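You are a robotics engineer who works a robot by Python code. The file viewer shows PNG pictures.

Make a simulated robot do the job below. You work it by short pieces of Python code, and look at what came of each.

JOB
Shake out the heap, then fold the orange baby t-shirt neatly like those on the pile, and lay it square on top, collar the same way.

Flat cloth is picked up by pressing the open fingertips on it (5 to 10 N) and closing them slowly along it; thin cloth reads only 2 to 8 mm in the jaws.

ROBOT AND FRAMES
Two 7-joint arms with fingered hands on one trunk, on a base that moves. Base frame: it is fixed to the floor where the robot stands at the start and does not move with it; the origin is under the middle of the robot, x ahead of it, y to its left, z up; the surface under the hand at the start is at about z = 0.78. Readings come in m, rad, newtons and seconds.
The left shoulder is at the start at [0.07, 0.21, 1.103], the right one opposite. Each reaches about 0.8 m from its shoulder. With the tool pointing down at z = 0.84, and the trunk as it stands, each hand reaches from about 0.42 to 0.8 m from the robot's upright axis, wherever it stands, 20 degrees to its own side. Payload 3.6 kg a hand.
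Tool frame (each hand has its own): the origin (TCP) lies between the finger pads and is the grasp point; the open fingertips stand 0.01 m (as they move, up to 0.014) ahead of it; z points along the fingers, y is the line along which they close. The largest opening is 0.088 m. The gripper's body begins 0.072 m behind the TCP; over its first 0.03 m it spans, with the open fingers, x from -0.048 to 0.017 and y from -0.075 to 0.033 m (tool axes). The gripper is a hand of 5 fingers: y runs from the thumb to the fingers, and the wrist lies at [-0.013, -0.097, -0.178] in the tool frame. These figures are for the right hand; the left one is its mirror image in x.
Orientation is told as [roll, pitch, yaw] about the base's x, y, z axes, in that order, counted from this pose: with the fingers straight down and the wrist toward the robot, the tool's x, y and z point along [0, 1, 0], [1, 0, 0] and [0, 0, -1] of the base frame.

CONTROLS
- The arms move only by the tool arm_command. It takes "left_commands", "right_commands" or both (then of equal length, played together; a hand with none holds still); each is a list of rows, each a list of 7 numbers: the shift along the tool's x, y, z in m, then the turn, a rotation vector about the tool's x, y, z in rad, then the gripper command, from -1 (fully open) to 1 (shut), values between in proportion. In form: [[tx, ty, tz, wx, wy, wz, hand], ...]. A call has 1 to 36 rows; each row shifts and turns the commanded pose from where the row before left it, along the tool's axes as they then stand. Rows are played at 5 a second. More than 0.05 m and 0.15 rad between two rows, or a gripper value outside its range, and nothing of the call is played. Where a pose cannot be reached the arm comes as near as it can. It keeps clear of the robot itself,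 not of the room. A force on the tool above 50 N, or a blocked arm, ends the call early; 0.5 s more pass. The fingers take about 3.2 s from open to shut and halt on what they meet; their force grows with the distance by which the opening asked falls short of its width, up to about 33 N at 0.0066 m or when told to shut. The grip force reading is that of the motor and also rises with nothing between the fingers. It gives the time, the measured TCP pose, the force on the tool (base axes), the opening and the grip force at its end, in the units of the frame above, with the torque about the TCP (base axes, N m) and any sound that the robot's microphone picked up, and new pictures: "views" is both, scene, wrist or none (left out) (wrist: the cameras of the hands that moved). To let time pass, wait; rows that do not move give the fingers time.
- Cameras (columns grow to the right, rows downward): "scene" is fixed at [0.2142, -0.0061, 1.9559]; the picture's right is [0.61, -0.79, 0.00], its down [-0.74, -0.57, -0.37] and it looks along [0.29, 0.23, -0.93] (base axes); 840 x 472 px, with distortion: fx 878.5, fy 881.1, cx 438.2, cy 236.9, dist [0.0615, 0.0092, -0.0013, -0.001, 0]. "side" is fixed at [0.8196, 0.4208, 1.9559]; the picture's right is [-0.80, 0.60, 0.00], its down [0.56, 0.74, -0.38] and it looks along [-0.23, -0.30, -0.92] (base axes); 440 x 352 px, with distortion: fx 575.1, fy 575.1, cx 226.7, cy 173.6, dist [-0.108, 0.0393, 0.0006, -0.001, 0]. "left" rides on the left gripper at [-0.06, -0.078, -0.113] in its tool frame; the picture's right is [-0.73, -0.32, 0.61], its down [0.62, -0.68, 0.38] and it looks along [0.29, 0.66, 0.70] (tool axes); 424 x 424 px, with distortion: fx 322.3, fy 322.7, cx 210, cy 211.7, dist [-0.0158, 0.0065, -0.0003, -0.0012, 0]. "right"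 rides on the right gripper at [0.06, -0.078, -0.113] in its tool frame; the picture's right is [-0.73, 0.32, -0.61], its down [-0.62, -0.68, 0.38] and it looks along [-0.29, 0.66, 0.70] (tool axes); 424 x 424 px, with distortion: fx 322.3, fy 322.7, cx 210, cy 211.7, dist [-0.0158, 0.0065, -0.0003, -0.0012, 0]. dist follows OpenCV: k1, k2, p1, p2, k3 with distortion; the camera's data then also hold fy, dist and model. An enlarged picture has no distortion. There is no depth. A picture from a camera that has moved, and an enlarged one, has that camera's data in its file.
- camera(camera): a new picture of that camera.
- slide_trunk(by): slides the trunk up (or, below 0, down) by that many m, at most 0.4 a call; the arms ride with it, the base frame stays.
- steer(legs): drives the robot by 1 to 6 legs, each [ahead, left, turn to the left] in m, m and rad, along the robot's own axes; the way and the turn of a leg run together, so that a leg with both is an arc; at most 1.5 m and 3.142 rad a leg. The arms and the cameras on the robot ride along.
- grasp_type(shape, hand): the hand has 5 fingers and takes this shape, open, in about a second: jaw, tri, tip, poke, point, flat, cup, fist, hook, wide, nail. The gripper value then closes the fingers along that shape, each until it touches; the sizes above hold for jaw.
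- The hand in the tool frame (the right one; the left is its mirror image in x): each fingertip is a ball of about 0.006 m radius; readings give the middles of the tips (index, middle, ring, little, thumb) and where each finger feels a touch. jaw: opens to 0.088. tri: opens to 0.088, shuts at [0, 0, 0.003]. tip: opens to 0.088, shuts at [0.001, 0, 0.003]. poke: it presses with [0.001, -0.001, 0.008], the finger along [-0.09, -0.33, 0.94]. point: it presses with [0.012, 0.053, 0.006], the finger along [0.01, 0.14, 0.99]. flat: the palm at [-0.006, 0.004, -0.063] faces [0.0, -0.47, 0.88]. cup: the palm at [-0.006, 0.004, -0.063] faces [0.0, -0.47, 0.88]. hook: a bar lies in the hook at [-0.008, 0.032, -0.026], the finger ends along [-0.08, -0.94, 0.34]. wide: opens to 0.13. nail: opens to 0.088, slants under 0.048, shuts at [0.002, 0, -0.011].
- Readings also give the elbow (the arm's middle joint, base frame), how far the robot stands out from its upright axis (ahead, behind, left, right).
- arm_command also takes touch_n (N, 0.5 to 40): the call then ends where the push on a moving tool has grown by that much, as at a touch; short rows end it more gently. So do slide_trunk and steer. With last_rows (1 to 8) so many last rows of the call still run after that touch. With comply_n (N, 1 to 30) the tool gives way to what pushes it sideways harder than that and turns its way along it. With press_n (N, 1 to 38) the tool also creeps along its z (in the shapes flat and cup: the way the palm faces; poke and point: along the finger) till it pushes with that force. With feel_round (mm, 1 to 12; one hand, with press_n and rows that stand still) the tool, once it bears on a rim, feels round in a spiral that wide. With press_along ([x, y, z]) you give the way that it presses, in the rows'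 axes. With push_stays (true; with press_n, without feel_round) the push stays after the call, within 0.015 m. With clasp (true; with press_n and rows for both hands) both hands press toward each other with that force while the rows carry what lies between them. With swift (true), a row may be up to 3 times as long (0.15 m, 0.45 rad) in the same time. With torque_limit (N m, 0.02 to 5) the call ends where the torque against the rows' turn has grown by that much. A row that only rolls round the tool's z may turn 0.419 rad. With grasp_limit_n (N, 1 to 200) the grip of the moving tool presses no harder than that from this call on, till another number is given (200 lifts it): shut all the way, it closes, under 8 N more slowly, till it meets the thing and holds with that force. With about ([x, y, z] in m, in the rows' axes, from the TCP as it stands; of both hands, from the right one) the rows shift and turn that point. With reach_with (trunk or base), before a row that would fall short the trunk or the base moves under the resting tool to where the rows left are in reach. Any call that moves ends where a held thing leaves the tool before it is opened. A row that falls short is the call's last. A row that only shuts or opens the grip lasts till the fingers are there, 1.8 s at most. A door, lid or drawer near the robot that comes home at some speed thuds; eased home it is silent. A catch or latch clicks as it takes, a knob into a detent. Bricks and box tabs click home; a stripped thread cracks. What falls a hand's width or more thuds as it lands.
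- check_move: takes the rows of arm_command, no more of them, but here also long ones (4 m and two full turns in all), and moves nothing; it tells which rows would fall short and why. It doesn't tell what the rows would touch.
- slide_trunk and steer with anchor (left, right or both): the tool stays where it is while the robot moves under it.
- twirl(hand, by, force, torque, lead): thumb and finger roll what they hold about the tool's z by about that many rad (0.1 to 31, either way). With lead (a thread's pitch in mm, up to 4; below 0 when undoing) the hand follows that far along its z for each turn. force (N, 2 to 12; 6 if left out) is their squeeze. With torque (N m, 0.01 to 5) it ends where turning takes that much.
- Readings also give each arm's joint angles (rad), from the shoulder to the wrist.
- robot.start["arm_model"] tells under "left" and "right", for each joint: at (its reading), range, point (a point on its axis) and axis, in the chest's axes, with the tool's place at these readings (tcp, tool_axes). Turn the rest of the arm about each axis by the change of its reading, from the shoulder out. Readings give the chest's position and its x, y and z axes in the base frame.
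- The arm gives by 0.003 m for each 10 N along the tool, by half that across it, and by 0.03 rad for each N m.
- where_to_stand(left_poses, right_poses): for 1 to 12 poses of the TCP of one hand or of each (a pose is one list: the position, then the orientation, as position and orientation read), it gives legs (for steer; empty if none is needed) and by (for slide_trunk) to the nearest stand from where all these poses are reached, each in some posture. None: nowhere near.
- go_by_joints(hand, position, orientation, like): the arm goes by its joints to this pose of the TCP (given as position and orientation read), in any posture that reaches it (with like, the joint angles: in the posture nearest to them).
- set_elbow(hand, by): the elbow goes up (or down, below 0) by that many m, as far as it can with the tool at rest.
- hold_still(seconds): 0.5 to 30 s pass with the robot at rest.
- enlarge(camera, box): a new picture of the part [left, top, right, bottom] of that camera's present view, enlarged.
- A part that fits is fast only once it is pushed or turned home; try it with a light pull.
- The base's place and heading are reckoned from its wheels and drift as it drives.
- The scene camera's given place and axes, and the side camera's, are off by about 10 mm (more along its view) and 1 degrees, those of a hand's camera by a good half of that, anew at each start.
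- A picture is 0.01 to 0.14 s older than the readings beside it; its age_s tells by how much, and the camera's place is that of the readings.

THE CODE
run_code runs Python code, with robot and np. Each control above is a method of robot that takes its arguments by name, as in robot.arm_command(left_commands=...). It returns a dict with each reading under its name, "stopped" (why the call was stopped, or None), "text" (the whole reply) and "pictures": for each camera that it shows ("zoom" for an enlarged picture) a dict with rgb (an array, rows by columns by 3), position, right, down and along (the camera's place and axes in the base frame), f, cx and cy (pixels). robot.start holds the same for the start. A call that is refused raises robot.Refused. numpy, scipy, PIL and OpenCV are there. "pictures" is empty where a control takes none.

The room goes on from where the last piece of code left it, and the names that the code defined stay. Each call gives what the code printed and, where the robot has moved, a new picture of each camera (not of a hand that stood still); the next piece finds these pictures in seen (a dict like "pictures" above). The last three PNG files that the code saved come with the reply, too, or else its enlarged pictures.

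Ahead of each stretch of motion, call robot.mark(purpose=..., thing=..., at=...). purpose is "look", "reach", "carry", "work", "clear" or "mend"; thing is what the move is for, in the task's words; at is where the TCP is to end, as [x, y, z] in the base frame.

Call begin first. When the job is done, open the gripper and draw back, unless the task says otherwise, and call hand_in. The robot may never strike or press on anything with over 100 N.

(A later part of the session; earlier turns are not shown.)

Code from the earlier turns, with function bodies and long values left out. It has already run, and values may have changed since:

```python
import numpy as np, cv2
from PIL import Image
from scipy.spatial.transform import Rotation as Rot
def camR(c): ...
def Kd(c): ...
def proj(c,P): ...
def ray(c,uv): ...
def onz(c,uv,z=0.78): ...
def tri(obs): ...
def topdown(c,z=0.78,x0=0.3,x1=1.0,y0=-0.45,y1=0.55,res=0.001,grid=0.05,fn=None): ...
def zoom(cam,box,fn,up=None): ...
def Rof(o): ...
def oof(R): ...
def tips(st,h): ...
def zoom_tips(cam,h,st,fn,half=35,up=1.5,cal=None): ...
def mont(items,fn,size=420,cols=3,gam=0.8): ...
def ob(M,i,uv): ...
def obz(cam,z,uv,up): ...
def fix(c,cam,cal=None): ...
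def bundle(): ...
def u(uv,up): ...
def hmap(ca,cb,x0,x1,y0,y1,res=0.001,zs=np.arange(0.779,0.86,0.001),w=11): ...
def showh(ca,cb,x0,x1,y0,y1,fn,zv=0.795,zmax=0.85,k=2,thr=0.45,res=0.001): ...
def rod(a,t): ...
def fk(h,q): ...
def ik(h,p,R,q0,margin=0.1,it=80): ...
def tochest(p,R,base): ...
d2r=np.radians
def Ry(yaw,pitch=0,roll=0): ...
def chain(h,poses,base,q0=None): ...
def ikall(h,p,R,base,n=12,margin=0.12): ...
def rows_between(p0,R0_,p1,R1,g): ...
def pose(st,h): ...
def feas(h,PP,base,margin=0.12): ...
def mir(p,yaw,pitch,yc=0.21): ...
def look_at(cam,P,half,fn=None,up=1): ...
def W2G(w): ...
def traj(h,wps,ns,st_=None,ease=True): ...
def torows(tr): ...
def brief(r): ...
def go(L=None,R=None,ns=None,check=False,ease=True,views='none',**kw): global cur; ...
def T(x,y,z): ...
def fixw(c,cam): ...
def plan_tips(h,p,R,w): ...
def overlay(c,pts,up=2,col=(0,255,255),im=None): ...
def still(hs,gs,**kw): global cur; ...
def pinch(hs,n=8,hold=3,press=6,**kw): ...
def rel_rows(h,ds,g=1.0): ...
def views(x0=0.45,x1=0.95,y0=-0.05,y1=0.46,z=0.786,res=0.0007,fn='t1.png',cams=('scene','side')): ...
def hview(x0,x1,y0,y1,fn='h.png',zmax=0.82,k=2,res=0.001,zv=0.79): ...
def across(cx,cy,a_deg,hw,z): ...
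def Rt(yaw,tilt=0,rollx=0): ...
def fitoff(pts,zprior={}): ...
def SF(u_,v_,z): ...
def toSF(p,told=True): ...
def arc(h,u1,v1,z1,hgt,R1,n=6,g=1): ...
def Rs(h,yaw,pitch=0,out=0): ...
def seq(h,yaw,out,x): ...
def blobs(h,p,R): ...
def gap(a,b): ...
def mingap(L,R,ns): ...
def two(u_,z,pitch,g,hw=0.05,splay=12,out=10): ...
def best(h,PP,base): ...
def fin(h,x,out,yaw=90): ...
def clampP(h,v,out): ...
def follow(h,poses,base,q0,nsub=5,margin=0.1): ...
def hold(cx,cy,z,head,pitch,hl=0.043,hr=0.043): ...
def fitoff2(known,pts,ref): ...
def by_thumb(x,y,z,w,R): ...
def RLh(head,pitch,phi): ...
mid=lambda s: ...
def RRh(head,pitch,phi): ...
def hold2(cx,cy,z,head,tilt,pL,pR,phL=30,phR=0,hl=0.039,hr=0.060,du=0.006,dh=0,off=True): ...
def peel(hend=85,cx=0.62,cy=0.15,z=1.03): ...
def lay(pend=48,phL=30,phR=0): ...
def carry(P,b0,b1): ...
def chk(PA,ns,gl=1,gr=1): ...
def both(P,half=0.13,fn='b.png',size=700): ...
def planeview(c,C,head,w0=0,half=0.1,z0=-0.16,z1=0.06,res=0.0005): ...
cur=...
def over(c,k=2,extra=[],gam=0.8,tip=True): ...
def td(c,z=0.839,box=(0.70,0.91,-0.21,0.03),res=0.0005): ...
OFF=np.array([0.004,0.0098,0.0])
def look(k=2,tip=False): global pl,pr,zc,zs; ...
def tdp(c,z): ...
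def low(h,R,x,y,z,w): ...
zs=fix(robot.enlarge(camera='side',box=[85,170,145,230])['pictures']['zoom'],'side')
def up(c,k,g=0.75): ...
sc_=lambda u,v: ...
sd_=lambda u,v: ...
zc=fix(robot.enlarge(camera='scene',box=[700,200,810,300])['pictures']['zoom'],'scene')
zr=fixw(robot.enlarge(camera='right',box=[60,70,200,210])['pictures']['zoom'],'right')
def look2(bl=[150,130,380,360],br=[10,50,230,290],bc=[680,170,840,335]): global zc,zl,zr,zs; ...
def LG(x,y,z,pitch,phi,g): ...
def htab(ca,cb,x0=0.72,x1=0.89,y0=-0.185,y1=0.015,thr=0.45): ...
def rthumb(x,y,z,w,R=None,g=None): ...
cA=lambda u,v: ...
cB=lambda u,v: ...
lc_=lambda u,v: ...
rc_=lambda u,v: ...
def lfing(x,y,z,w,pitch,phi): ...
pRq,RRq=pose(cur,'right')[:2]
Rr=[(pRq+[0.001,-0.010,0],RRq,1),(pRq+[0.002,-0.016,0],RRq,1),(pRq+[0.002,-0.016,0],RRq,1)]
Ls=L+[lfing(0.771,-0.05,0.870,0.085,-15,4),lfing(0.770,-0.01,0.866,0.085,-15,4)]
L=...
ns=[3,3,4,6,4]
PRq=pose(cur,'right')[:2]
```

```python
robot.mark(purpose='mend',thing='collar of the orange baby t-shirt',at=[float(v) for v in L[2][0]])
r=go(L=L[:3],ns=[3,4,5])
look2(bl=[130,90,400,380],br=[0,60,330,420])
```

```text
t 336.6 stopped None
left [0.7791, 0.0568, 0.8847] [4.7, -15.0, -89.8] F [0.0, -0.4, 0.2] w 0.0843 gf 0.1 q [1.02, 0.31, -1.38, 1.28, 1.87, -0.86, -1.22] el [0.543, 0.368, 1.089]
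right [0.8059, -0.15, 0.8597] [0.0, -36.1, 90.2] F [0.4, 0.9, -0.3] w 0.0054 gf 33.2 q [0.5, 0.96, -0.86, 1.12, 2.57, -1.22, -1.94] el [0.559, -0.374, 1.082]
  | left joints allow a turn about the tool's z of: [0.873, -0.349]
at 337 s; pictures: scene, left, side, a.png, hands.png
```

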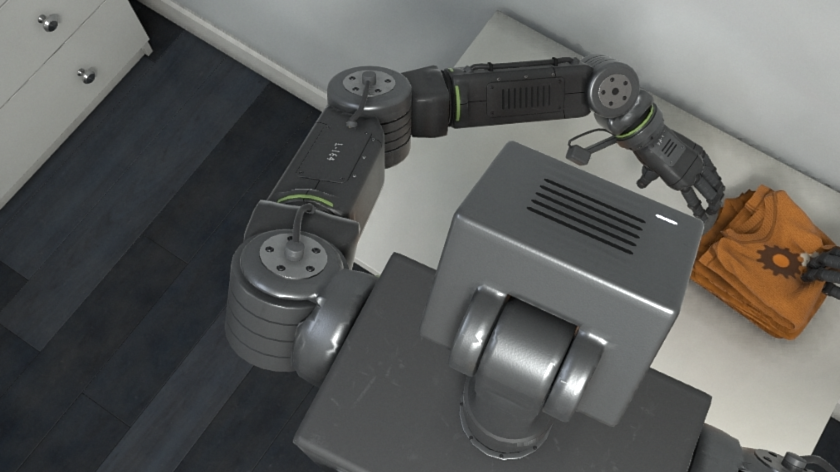

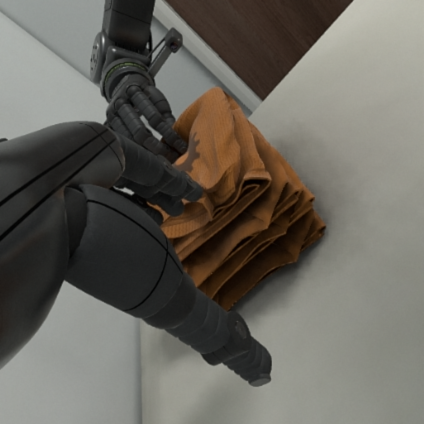

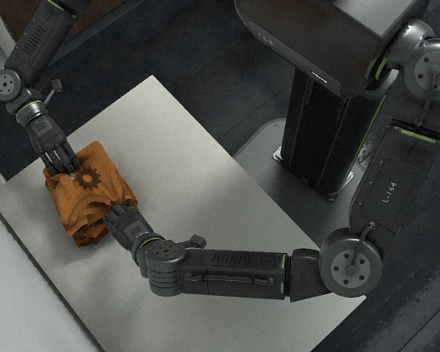

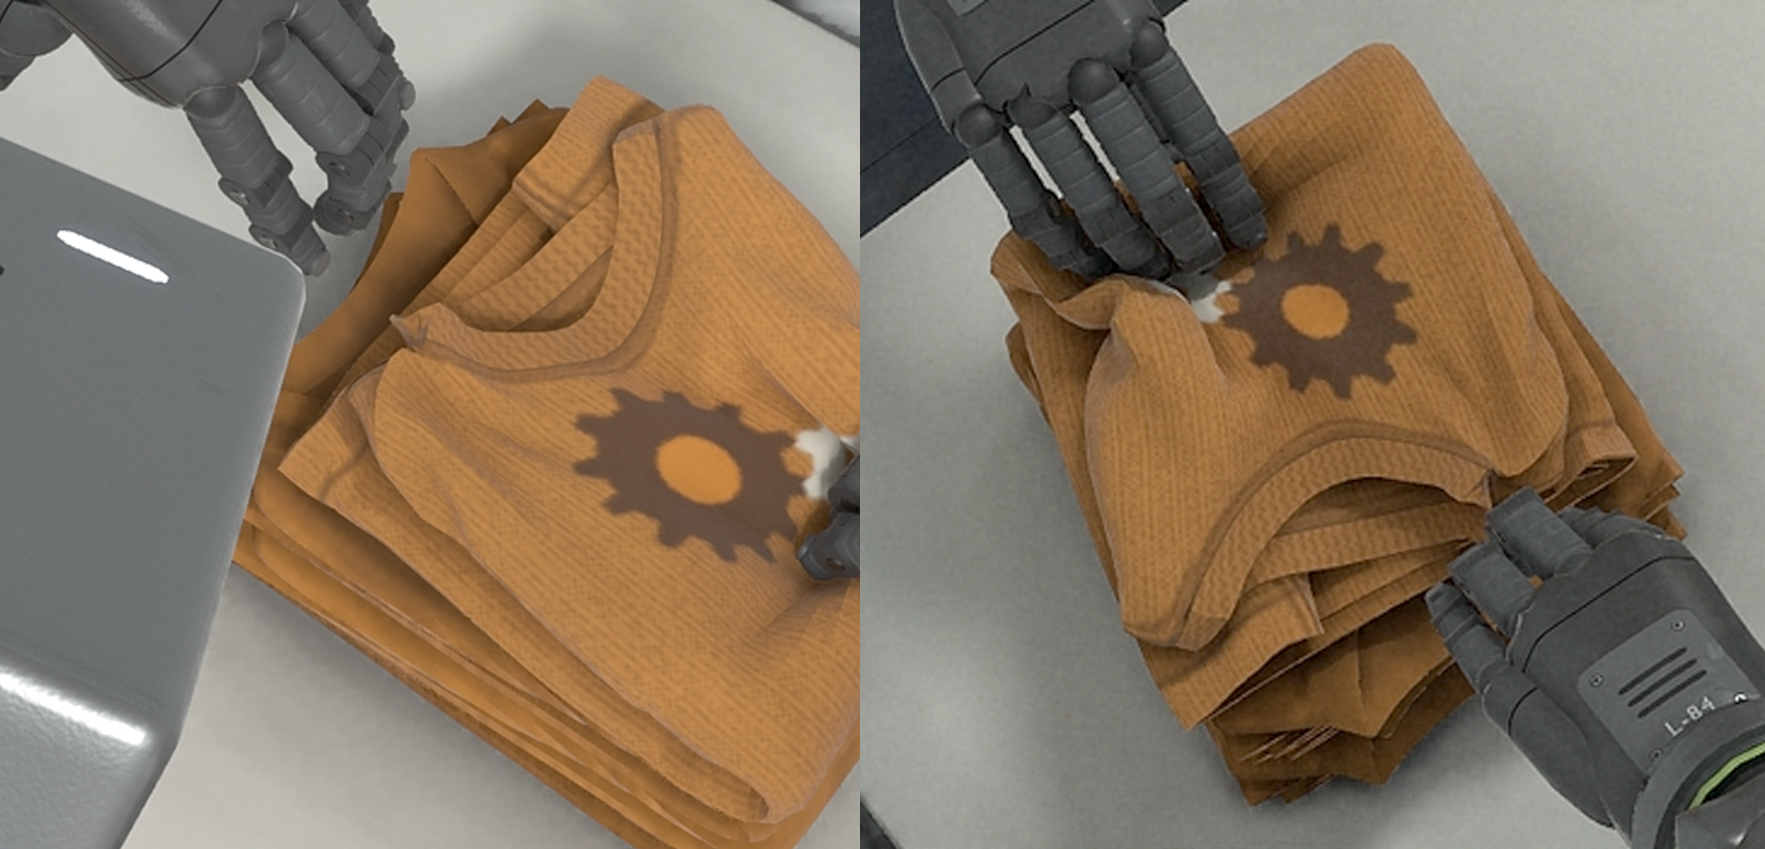

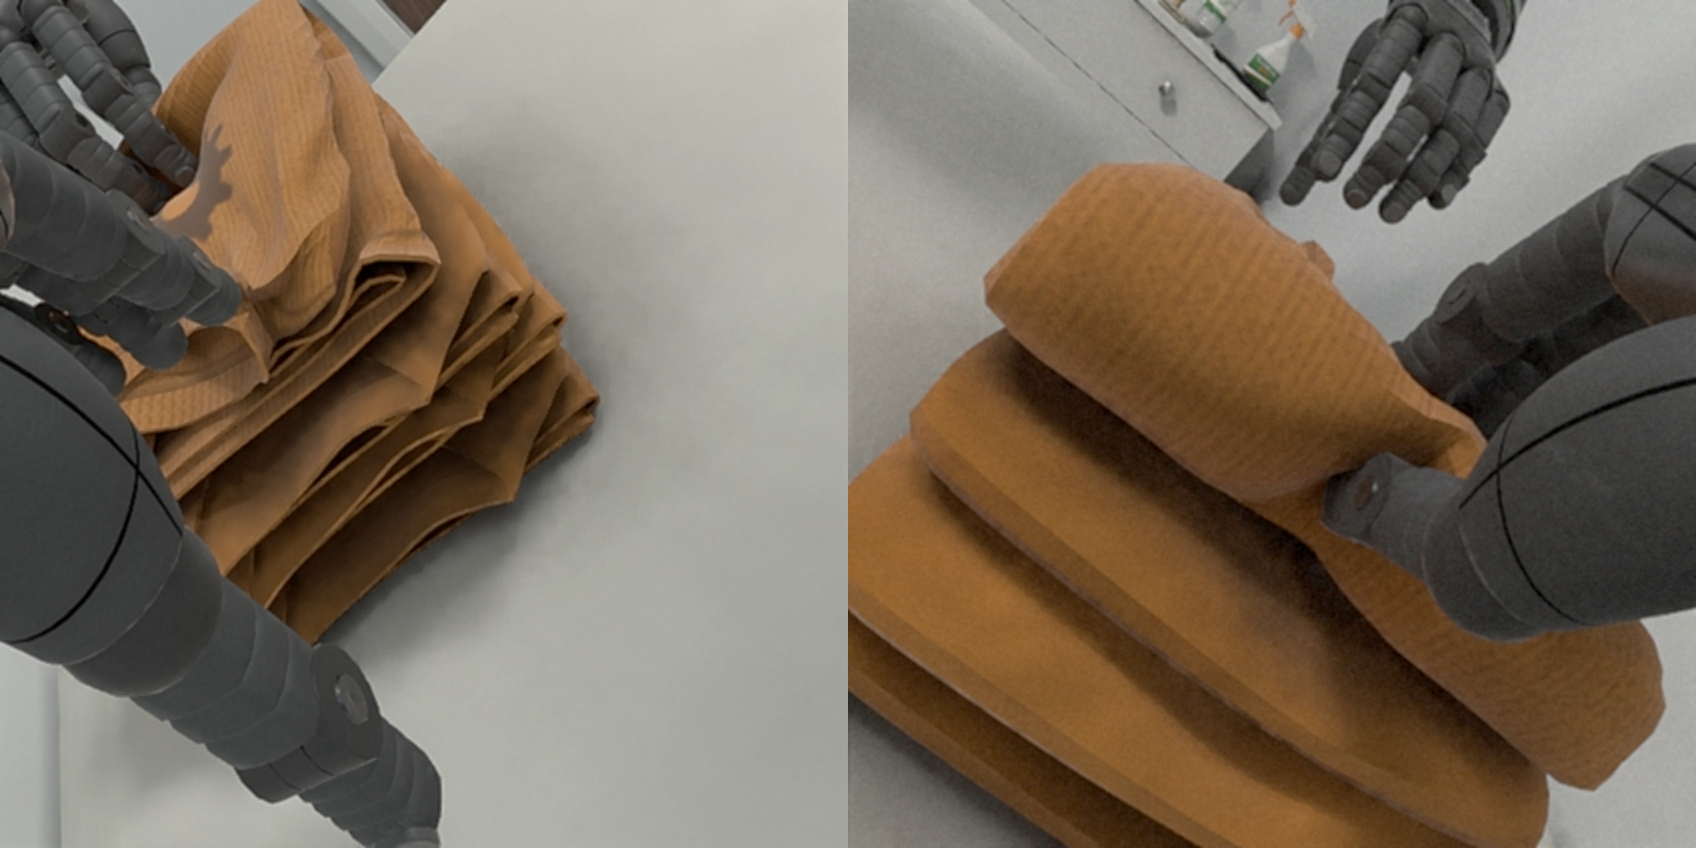

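```python
Image.fromarray(np.vstack([np.hstack([tdp(c,z) for c in(zc,zs)]) for z in(0.852,0.872)])).save('b.png')
H,Q=htab(zc,zs,thr=0.5)
for nm,o in dict(Ltip=[cA(392,316),cB(1488,505)],Rtip=[cA(613,140),cB(1225,617)],Rsh=[cA(712,108),cB(1135,635)],hemR=[cA(600,76),cB(1192,728)],hemL=[cA(280,466),cB(1635,458)],gear=[cA(698,467),cB(1315,312)],foldL=[cA(765,818),cB(1385,45)]).items():
    p,e=tri(o); print(nm,np.round(p,4),np.round(e,4))
```

```text
y    10    0  -10  -20  -30  -40  -50  -60  -70  -80  -90 -100 -110 -120 -130 -140 -150 -160 -170 -180
0.885    3   -2    -    -    -   13   20   24    -   23   22   21   14    3   -1   -4    3    -    -   63
0.875    -   -4    -    -    -   18   20   23    3    -    -   50   41   21    9    6    4    -    -   66
0.865    -    -    -    -   17   21   23   34   18   -3    -    -    -   57   40    -    -    -    -   15
0.855   57   51   38   16   21   22   26   38   37   14   -4    -    -    -   23   33   66   12    -    -
0.845   57   53   27    6   22   23   25   39   37   23   41   44   46   44   35    -   44   47    -    -
0.835   29   15   30    1    6   17   19   25   32   29   41   46   50   50   48   47   46   49    -    -
0.825   -4   19   -4    4    6   13   16   23   26   27   28   41   38   34   51   32    -    -    -    -
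0.815   -4    -    -    -    6   61   16   23   25   27   29   30   31   32   31   23    -   36    -    -
0.805    -    -    -    -    -   24   25   25   28   31   31   33   33   31   26   25    -   41    -    -
0.795    -    -    -    -    -   28   27   28   30   32   34   35   33   31   26   23    -    -    -   42
0.785    -    -    -    -   35   32   49   29   32   33   34   34   33   32   30   30   58    -    -   43
0.775    -    -    -   49   33   33   33   30   32   34   35   37   36   36   36   38   43    -    -   15
0.765    -    -    -   20   35   33   32   32   34   35   37   38   39   39   38   40   42   -4    -   17
0.755    -    -   15   21   21   23   35   37   37   37   38   39   39   41   42   42   45    -   20   18
0.745    -    -    -   18   18   25   24   24   -4   -4    -   39   40   41   42   44   39    -   20   20
0.735    -    -    -    -    6    7    -    -    -   28   66   58   55   66   66   65    -    -    -   30
0.725    -    -    -    -    -   15   13   12   12    -    -    -    0    -   66   66    -    -    -   31
Ltip [ 0.783  -0.0247  0.8712] [0.0021 0.0021]
Rtip [ 0.8605 -0.0431  0.8693] [0.0006 0.0006]
Rsh [ 0.8848 -0.0573  0.8657] [0.0016 0.0016]
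hemR [ 0.8864 -0.0306  0.848 ] [0.0006 0.0006]
hemL [ 0.7412 -0.0228  0.8464] [0.0005 0.0005]
gear [ 0.7923 -0.1054  0.873 ] [0.0001 0.0001]
foldL [ 0.7288 -0.168   0.8634] [0.003 0.003]
at 337 s; pictures: b.png
```

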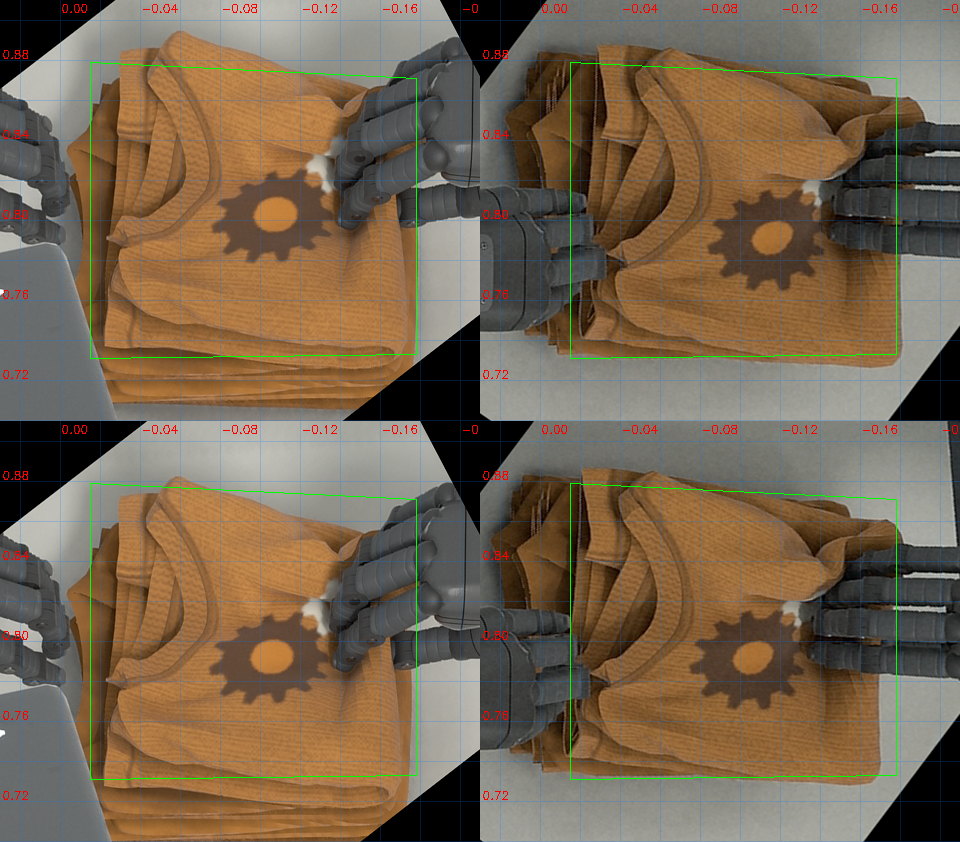

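```python
pRq,RRq=pose(cur,'right')[:2]
Rz=lambda a:Rot.from_euler('z',d2r(a)).as_matrix()
L=[lfing(0.830,-0.045,0.920,0.085,-15,5),lfing(0.857,-0.086,0.902,0.085,-13,5),lfing(0.858,-0.086,0.870,0.085,-13,4),lfing(0.845,-0.054,0.865,0.085,-13,4)]
Rr=[(pRq,RRq,1)]*3+[(pRq+[0.004,0,0],Rz(5)@RRq,1)]
ns=[5,4,5,8]
go(L=L,R=Rr,ns=ns,check=True); print(mingap(L,Rr,ns))
robot.mark(purpose='mend',thing='orange baby t-shirt',at=[float(v) for v in L[-1][0]])
r=go(L=L,R=Rr,ns=ns)
print(np.round(tips(cur,'left')-OFF,4))
look2(bl=[100,0,424,400],br=[0,60,350,420])
Image.fromarray(np.vstack([np.hstack([tdp(c,z) for c in(zc,zs)]) for z in(0.852,0.872)])).save('b.png')
```

```text
left max step [0.016 0.012]
right max step [0.001 0.015]
left hand would fall short: row 13 (row 13: the arm is stretched; short by 0.007 m and 0.0 rad; another posture of the arm reaches the last pose; with reach_with the robot looks for a place from which the rows are in reach)
left fingertips at the last pose, as now bent (base frame): [[0.835, -0.043, 0.863], [0.85, -0.044, 0.864], [0.863, -0.044, 0.869], [0.875, -0.038, 0.884], [0.84, 0.051, 0.843]]
right fingertips at the last pose, as now bent (base frame): [[0.804, -0.137, 0.864], [0.819, -0.138, 0.864], [0.833, -0.142, 0.863], [0.846, -0.147, 0.872], [0.809, -0.15, 0.859]]
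0.07
t 339.9 stopped None
left [0.8534, -0.0285, 0.8707] [4.5, -12.6, -90.1] F [-0.1, -0.5, 0.4] w 0.0843 gf 0.1 q [1.13, -0.34, -1.32, 0.22, 2.03, -1.03, -1.65] el [0.584, 0.177, 1.129]
right [0.806, -0.15, 0.8597] [0.0, -36.1, 90.2] F [0.0, 1.5, -0.2] w 0.0054 gf 33.7 q [0.5, 0.96, -0.86, 1.13, 2.57, -1.21, -1.94] el [0.559, -0.375, 1.081]
  | left hand out of reach, approached as far as the arm can: row 13 (row 13: the arm is stretched; short by 0.007 m and 0.0 rad)
  | left joints allow a turn about the tool's z of: [0.0, 0.0]
  | right joints allow a turn about the tool's z of: [1.396, -0.349]
[[ 0.8441 -0.0846  0.877 ]
 [ 0.8604 -0.0859  0.878 ]
 [ 0.8724 -0.0855  0.8836]
 [ 0.8844 -0.0806  0.8979]
 [ 0.8496  0.009   0.8582]]
at 340 s; pictures: scene, left, side, a.png, hands.png, b.png
```

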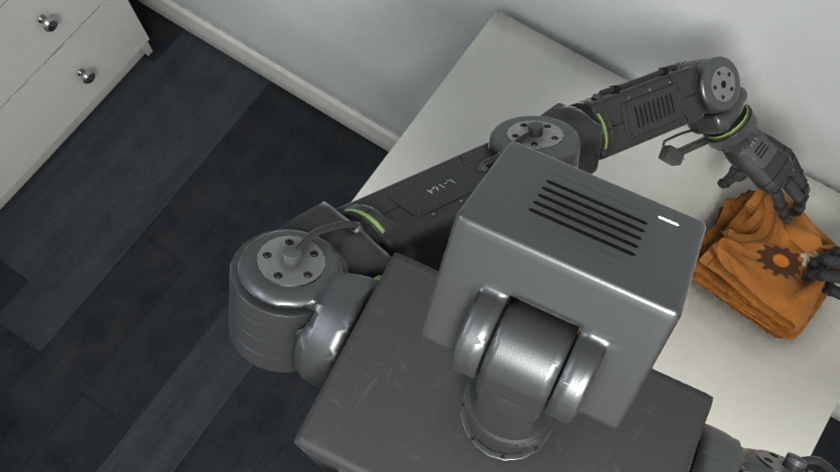

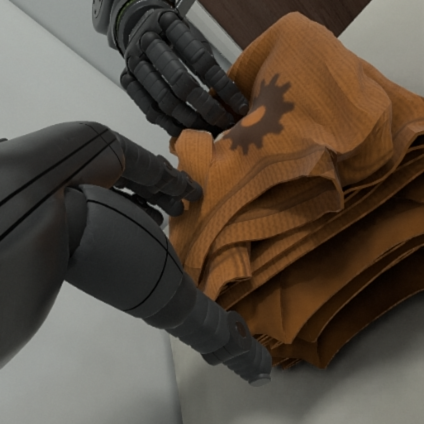

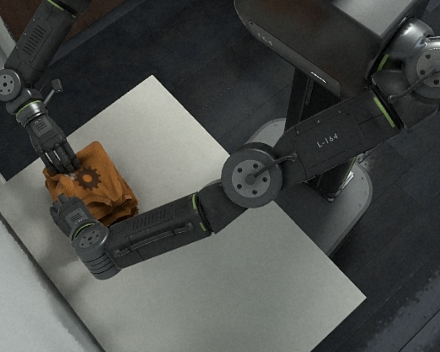

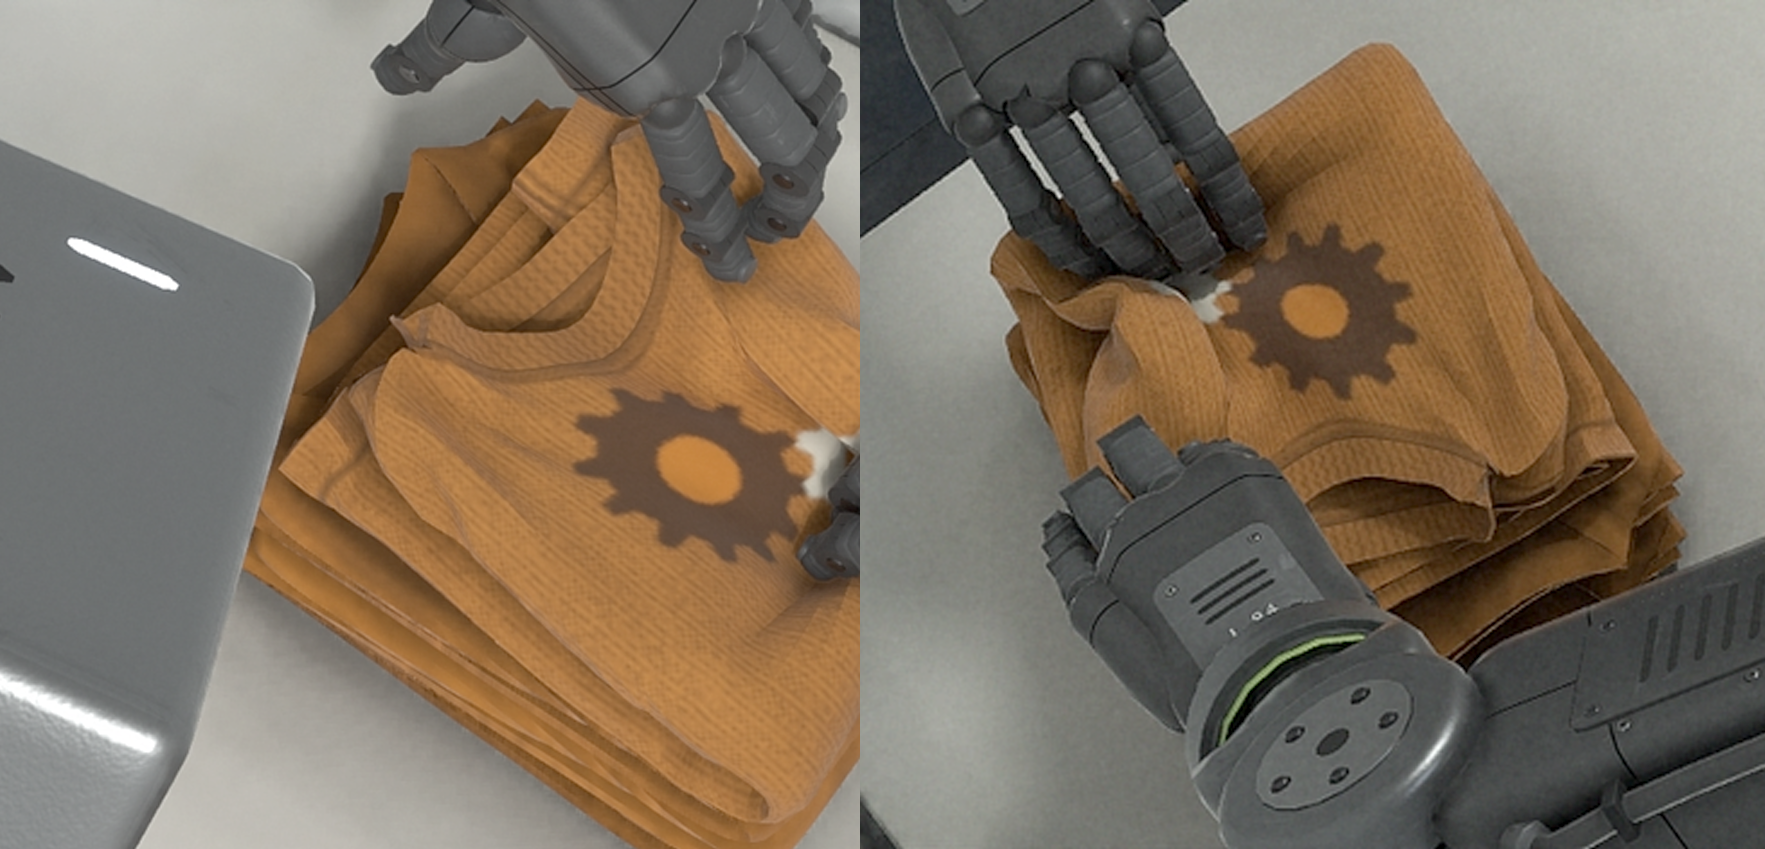

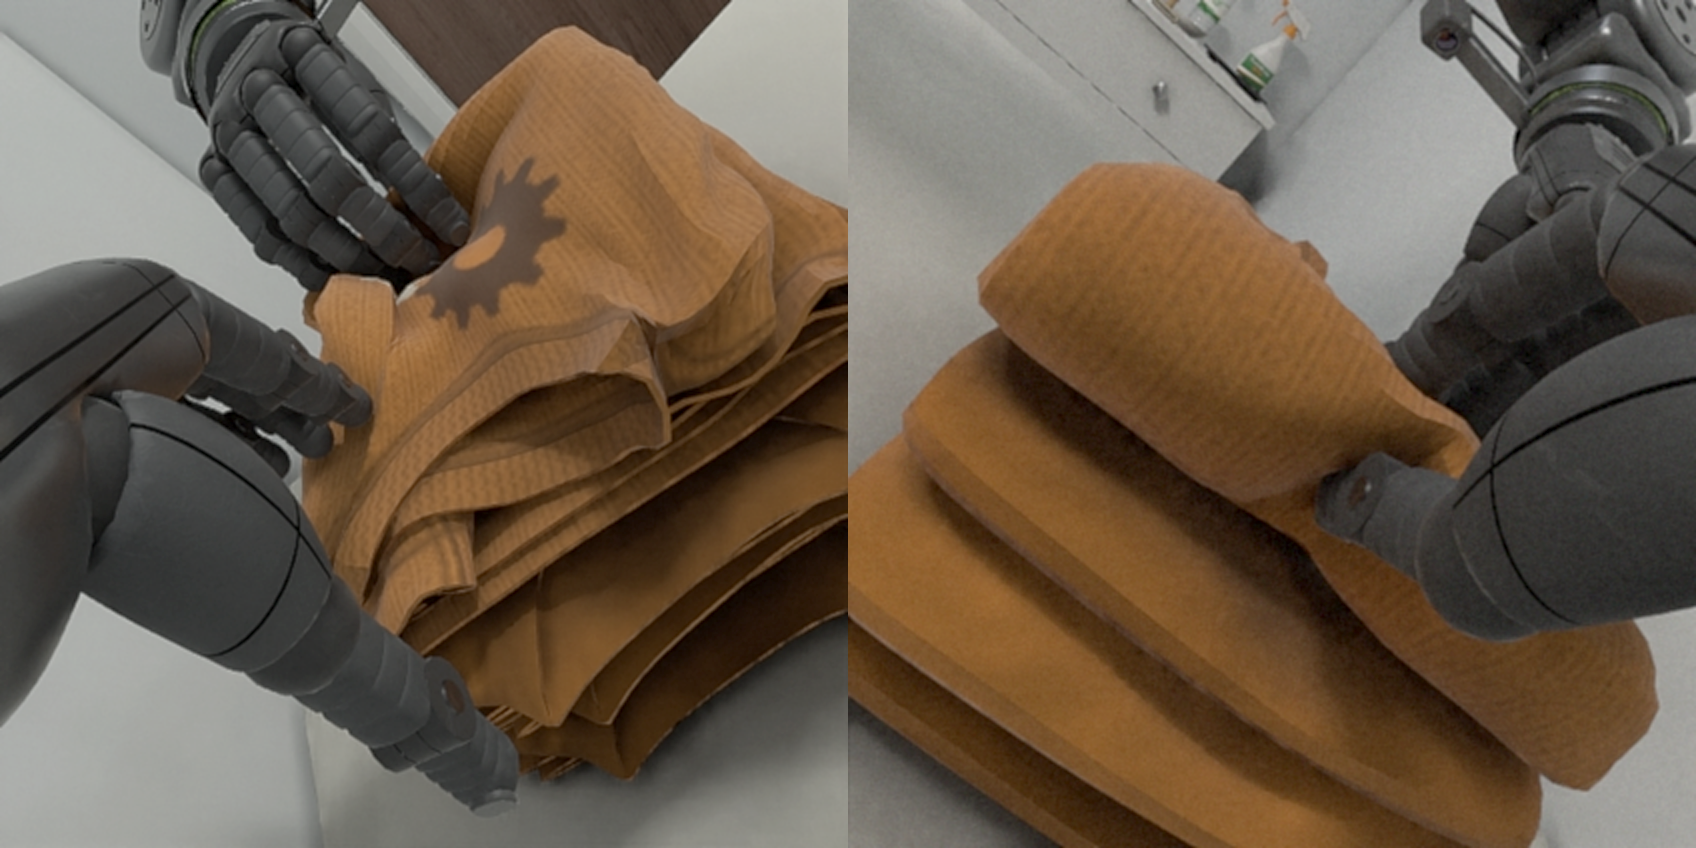

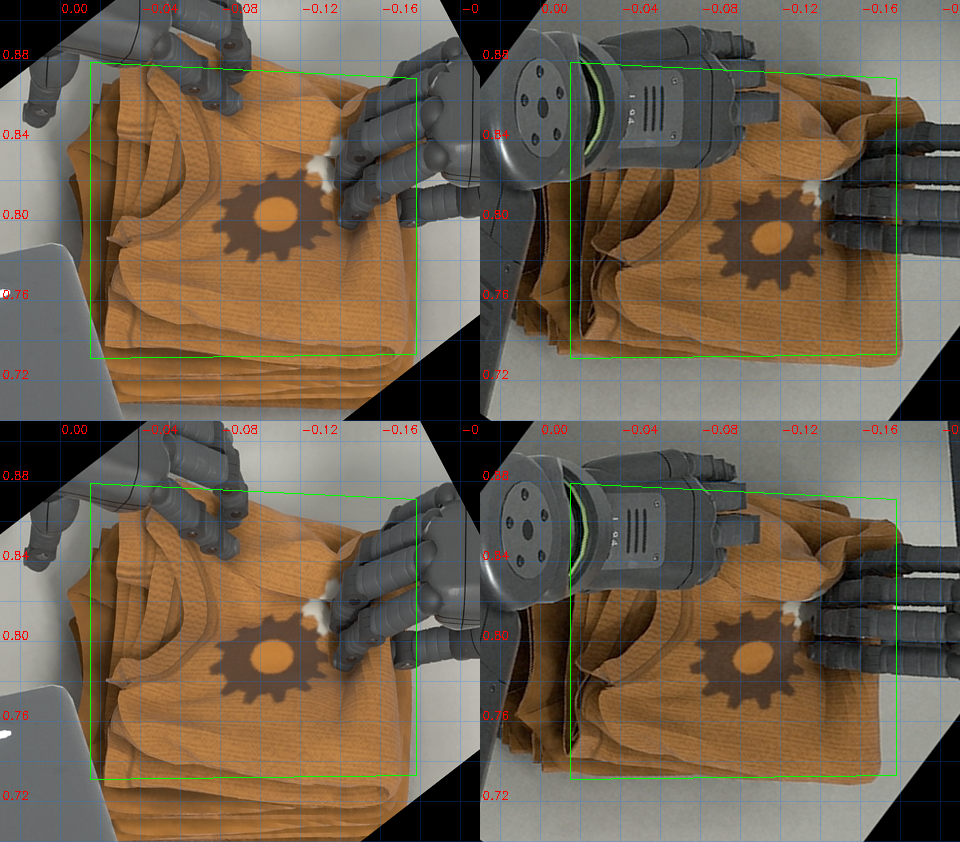

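```python
L=[lfing(0.858,-0.083,0.869,0.085,-15,9),lfing(0.846,-0.054,0.865,0.085,-15,7)]
Rr=[(pRq+[0.0005,0,0],Rz(0.7)@RRq,1),(pRq+[0.004,0,0],Rz(5)@RRq,1)]
ns=[3,8]
def ok(L,Rr,ns):
    a={h+'_commands':torows(traj(h,w,ns)) for h,w in(('left',L),('right',Rr)) if w is not None}
    t=robot.check_move(**a)['text']; print('\n'.join(l for l in t.split('\n') if 'fingertips' not in l)); return t.startswith('every row')
if ok(L,Rr,ns):
    robot.mark(purpose='mend',thing='orange baby t-shirt',at=[float(v) for v in L[-1][0]])
    r=go(L=L,R=Rr,ns=ns)
    print(np.round(tips(cur,'left')-OFF,4))
    look2(bl=[100,0,424,400],br=[0,60,350,420])
    Image.fromarray(np.vstack([np.hstack([tdp(c,z) for c in(zc,zs)]) for z in(0.852,0.872)])).save('b.png')
```

```text
every row is in reach
t 342.6 stopped None
left [0.8392, 0.0039, 0.8548] [7.2, -15.0, -90.0] F [-0.3, -0.6, 0.8] w 0.0843 gf 0.2 q [1.06, -0.04, -1.41, 0.7, 2.04, -0.88, -1.54] el [0.576, 0.265, 1.096]
right [0.81, -0.1502, 0.86] [-0.4, -36.1, 95.1] F [-0.4, 0.1, 0.1] w 0.0051 gf 33.2 q [0.58, 0.91, -0.88, 1.02, 2.52, -1.34, -1.96] el [0.574, -0.36, 1.079]
  | left joints allow a turn about the tool's z of: [0.175, -0.524]
  | right joints allow a turn about the tool's z of: [1.396, 0.0]
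[[ 0.8302 -0.052   0.8628]
 [ 0.8464 -0.053   0.8646]
 [ 0.8581 -0.0522  0.8707]
 [ 0.8695 -0.0465  0.8853]
 [ 0.8353  0.0408  0.8403]]
at 343 s; pictures: scene, right, left, side, a.png, hands.png, b.png
```

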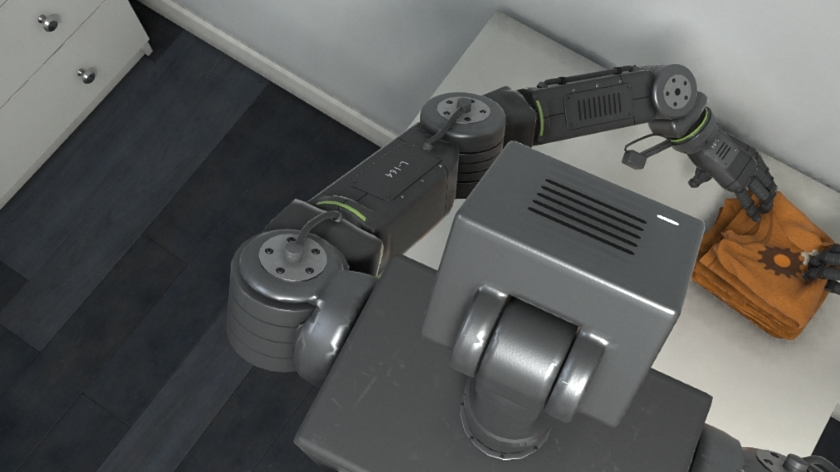

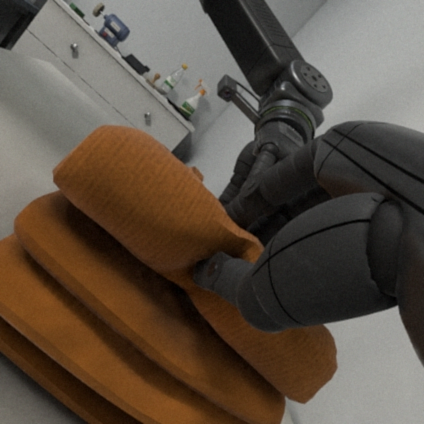

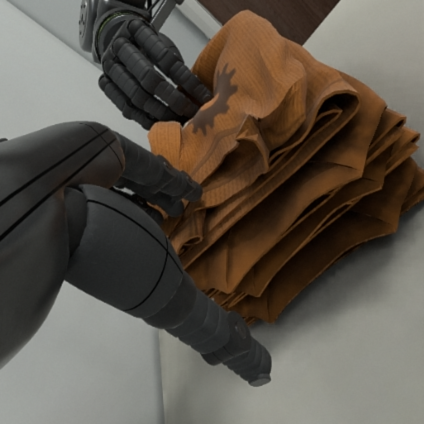

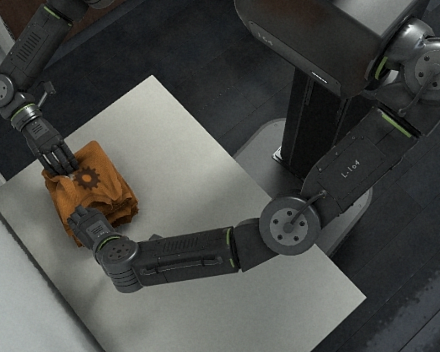

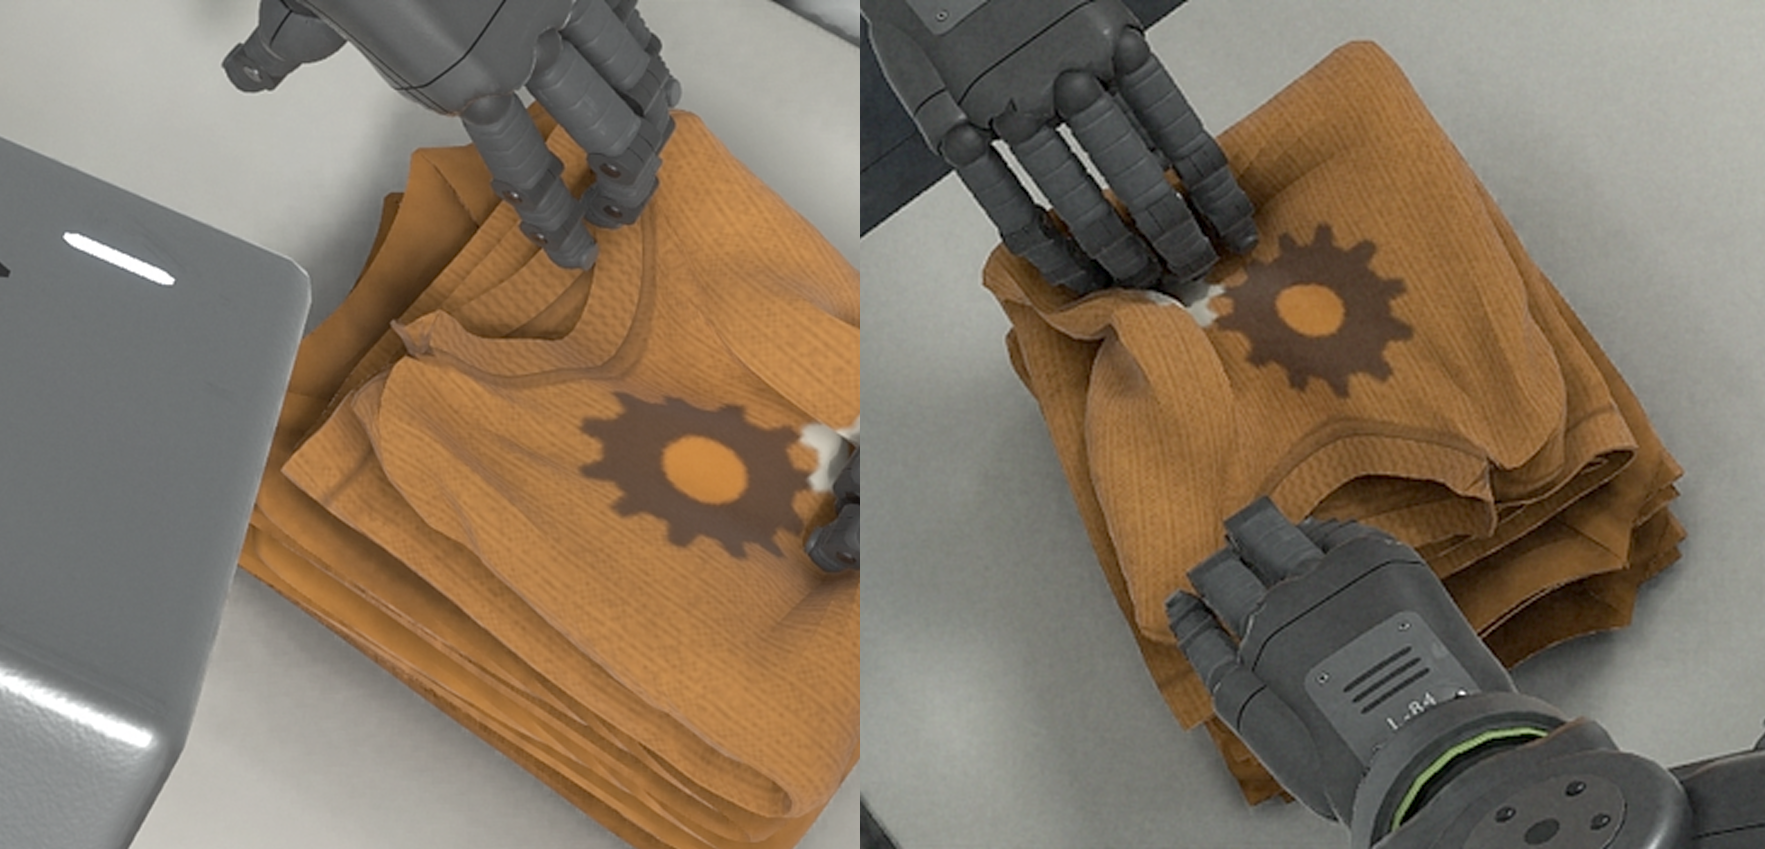

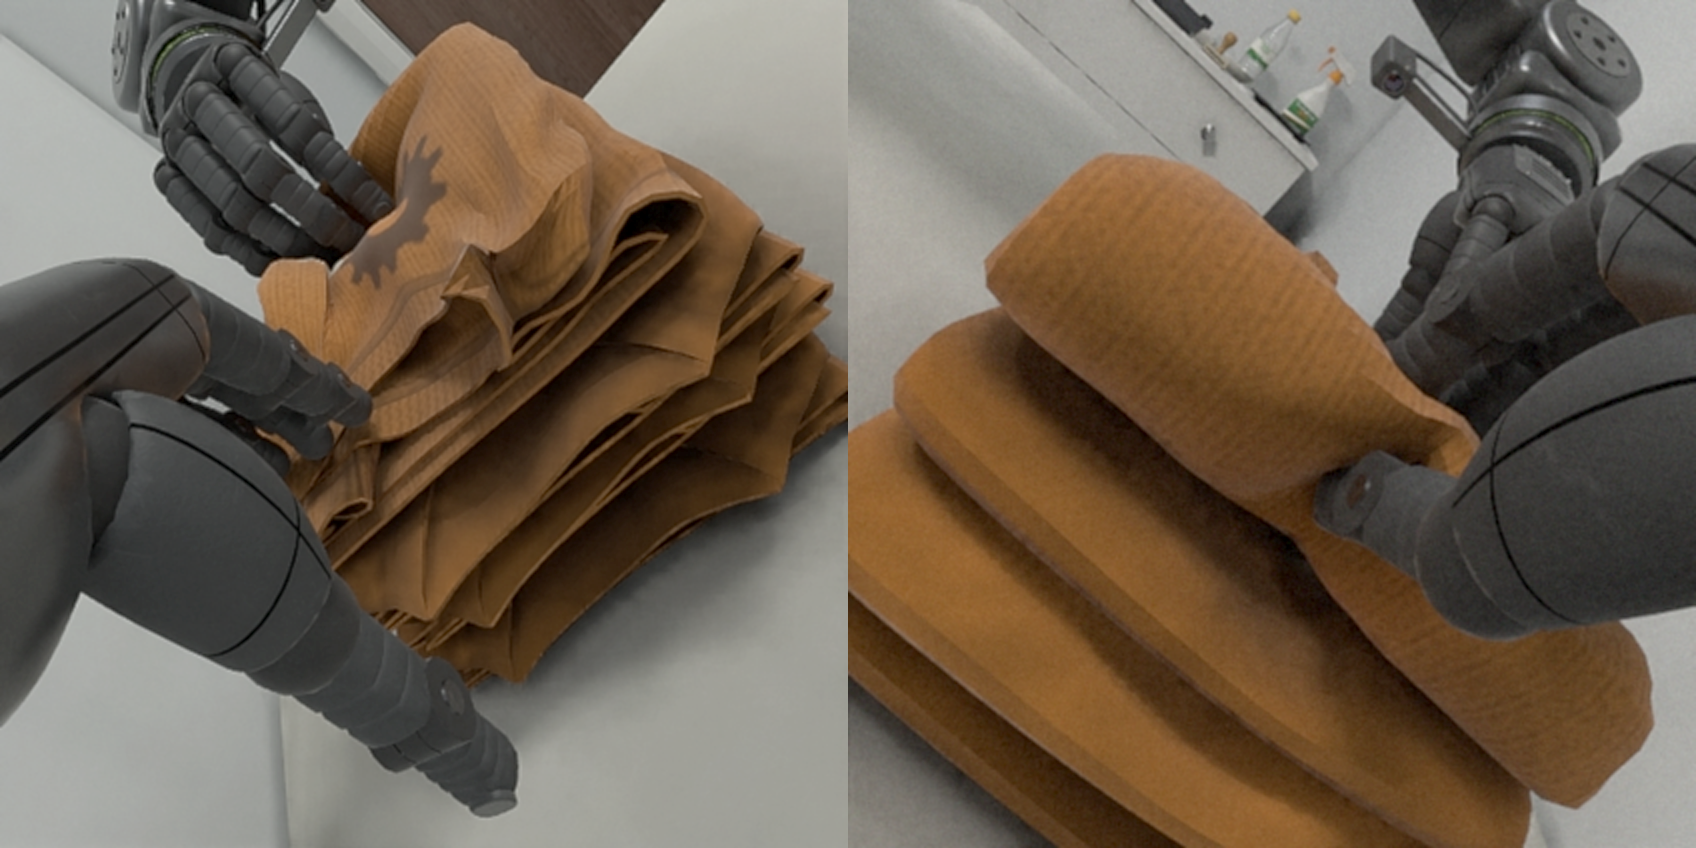

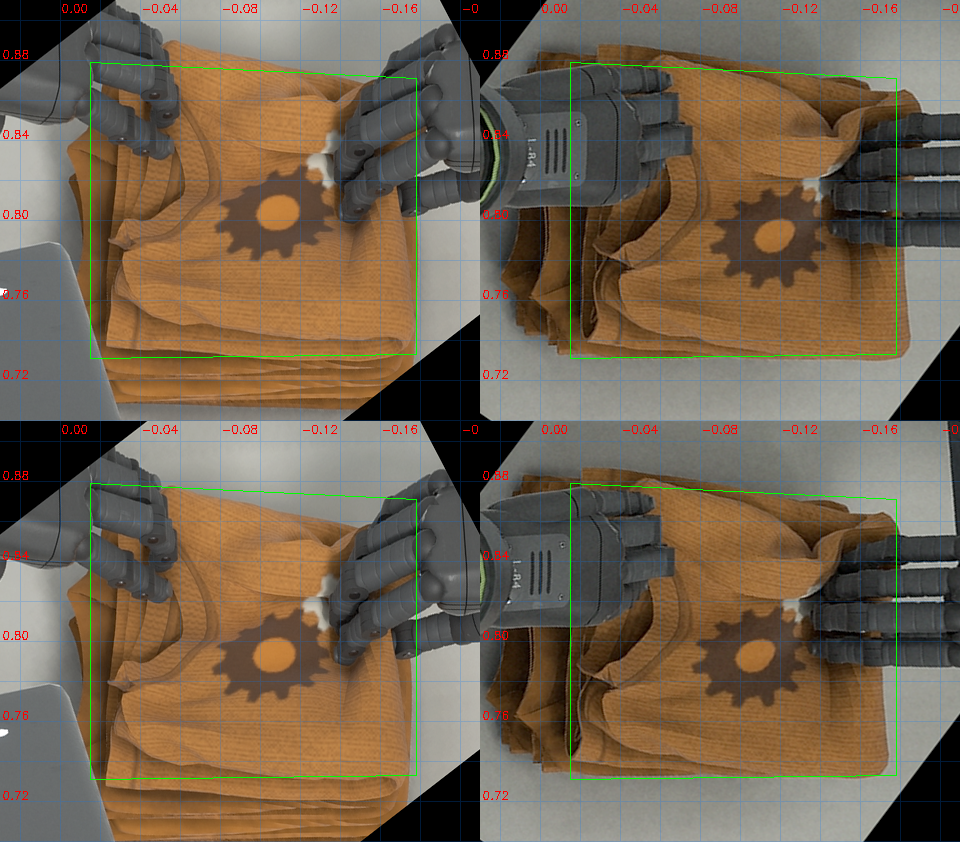

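```python
RRn=pose(cur,'right')[1]
Rr=[rthumb(0.806,-0.171,0.851,0.04,RRn),rthumb(0.807,-0.196,0.856,0.07,Ry(92,-36)),rthumb(0.805,-0.235,0.905,0.07,Ry(88,-25))]
ns=[8,6,6]
if ok(None,Rr,ns):
    robot.mark(purpose='clear',thing='fold of the orange baby t-shirt',at=[float(v) for v in Rr[-1][0]])
    r=go(R=Rr,ns=ns)
    look2(bl=[100,0,424,400],br=[0,80,300,400])
    Image.fromarray(np.vstack([np.hstack([tdp(c,z) for c in(zc,zs,zr)]) for z in(0.855,0.875)])).save('b.png')
```

```text
every row is in reach
t 347.1 stopped None
left [0.8393, 0.0034, 0.8547] [7.2, -15.0, -90.0] F [-0.4, -1.1, 0.8] w 0.0843 gf 0.1 q [1.05, -0.04, -1.4, 0.69, 2.04, -0.88, -1.54] el [0.576, 0.263, 1.096]
right [0.8104, -0.1888, 0.9249] [0.0, -25.1, 88.1] F [0.1, 1.6, -1.0] w 0.0714 gf 0.1 q [0.58, 1.2, -0.88, 1.4, 2.47, -1.1, -1.69] el [0.546, -0.417, 1.143]
  | right joints allow a turn about the tool's z of: [0.873, -0.349]
at 347 s; pictures: scene, right, side, a.png, hands.png, b.png
```

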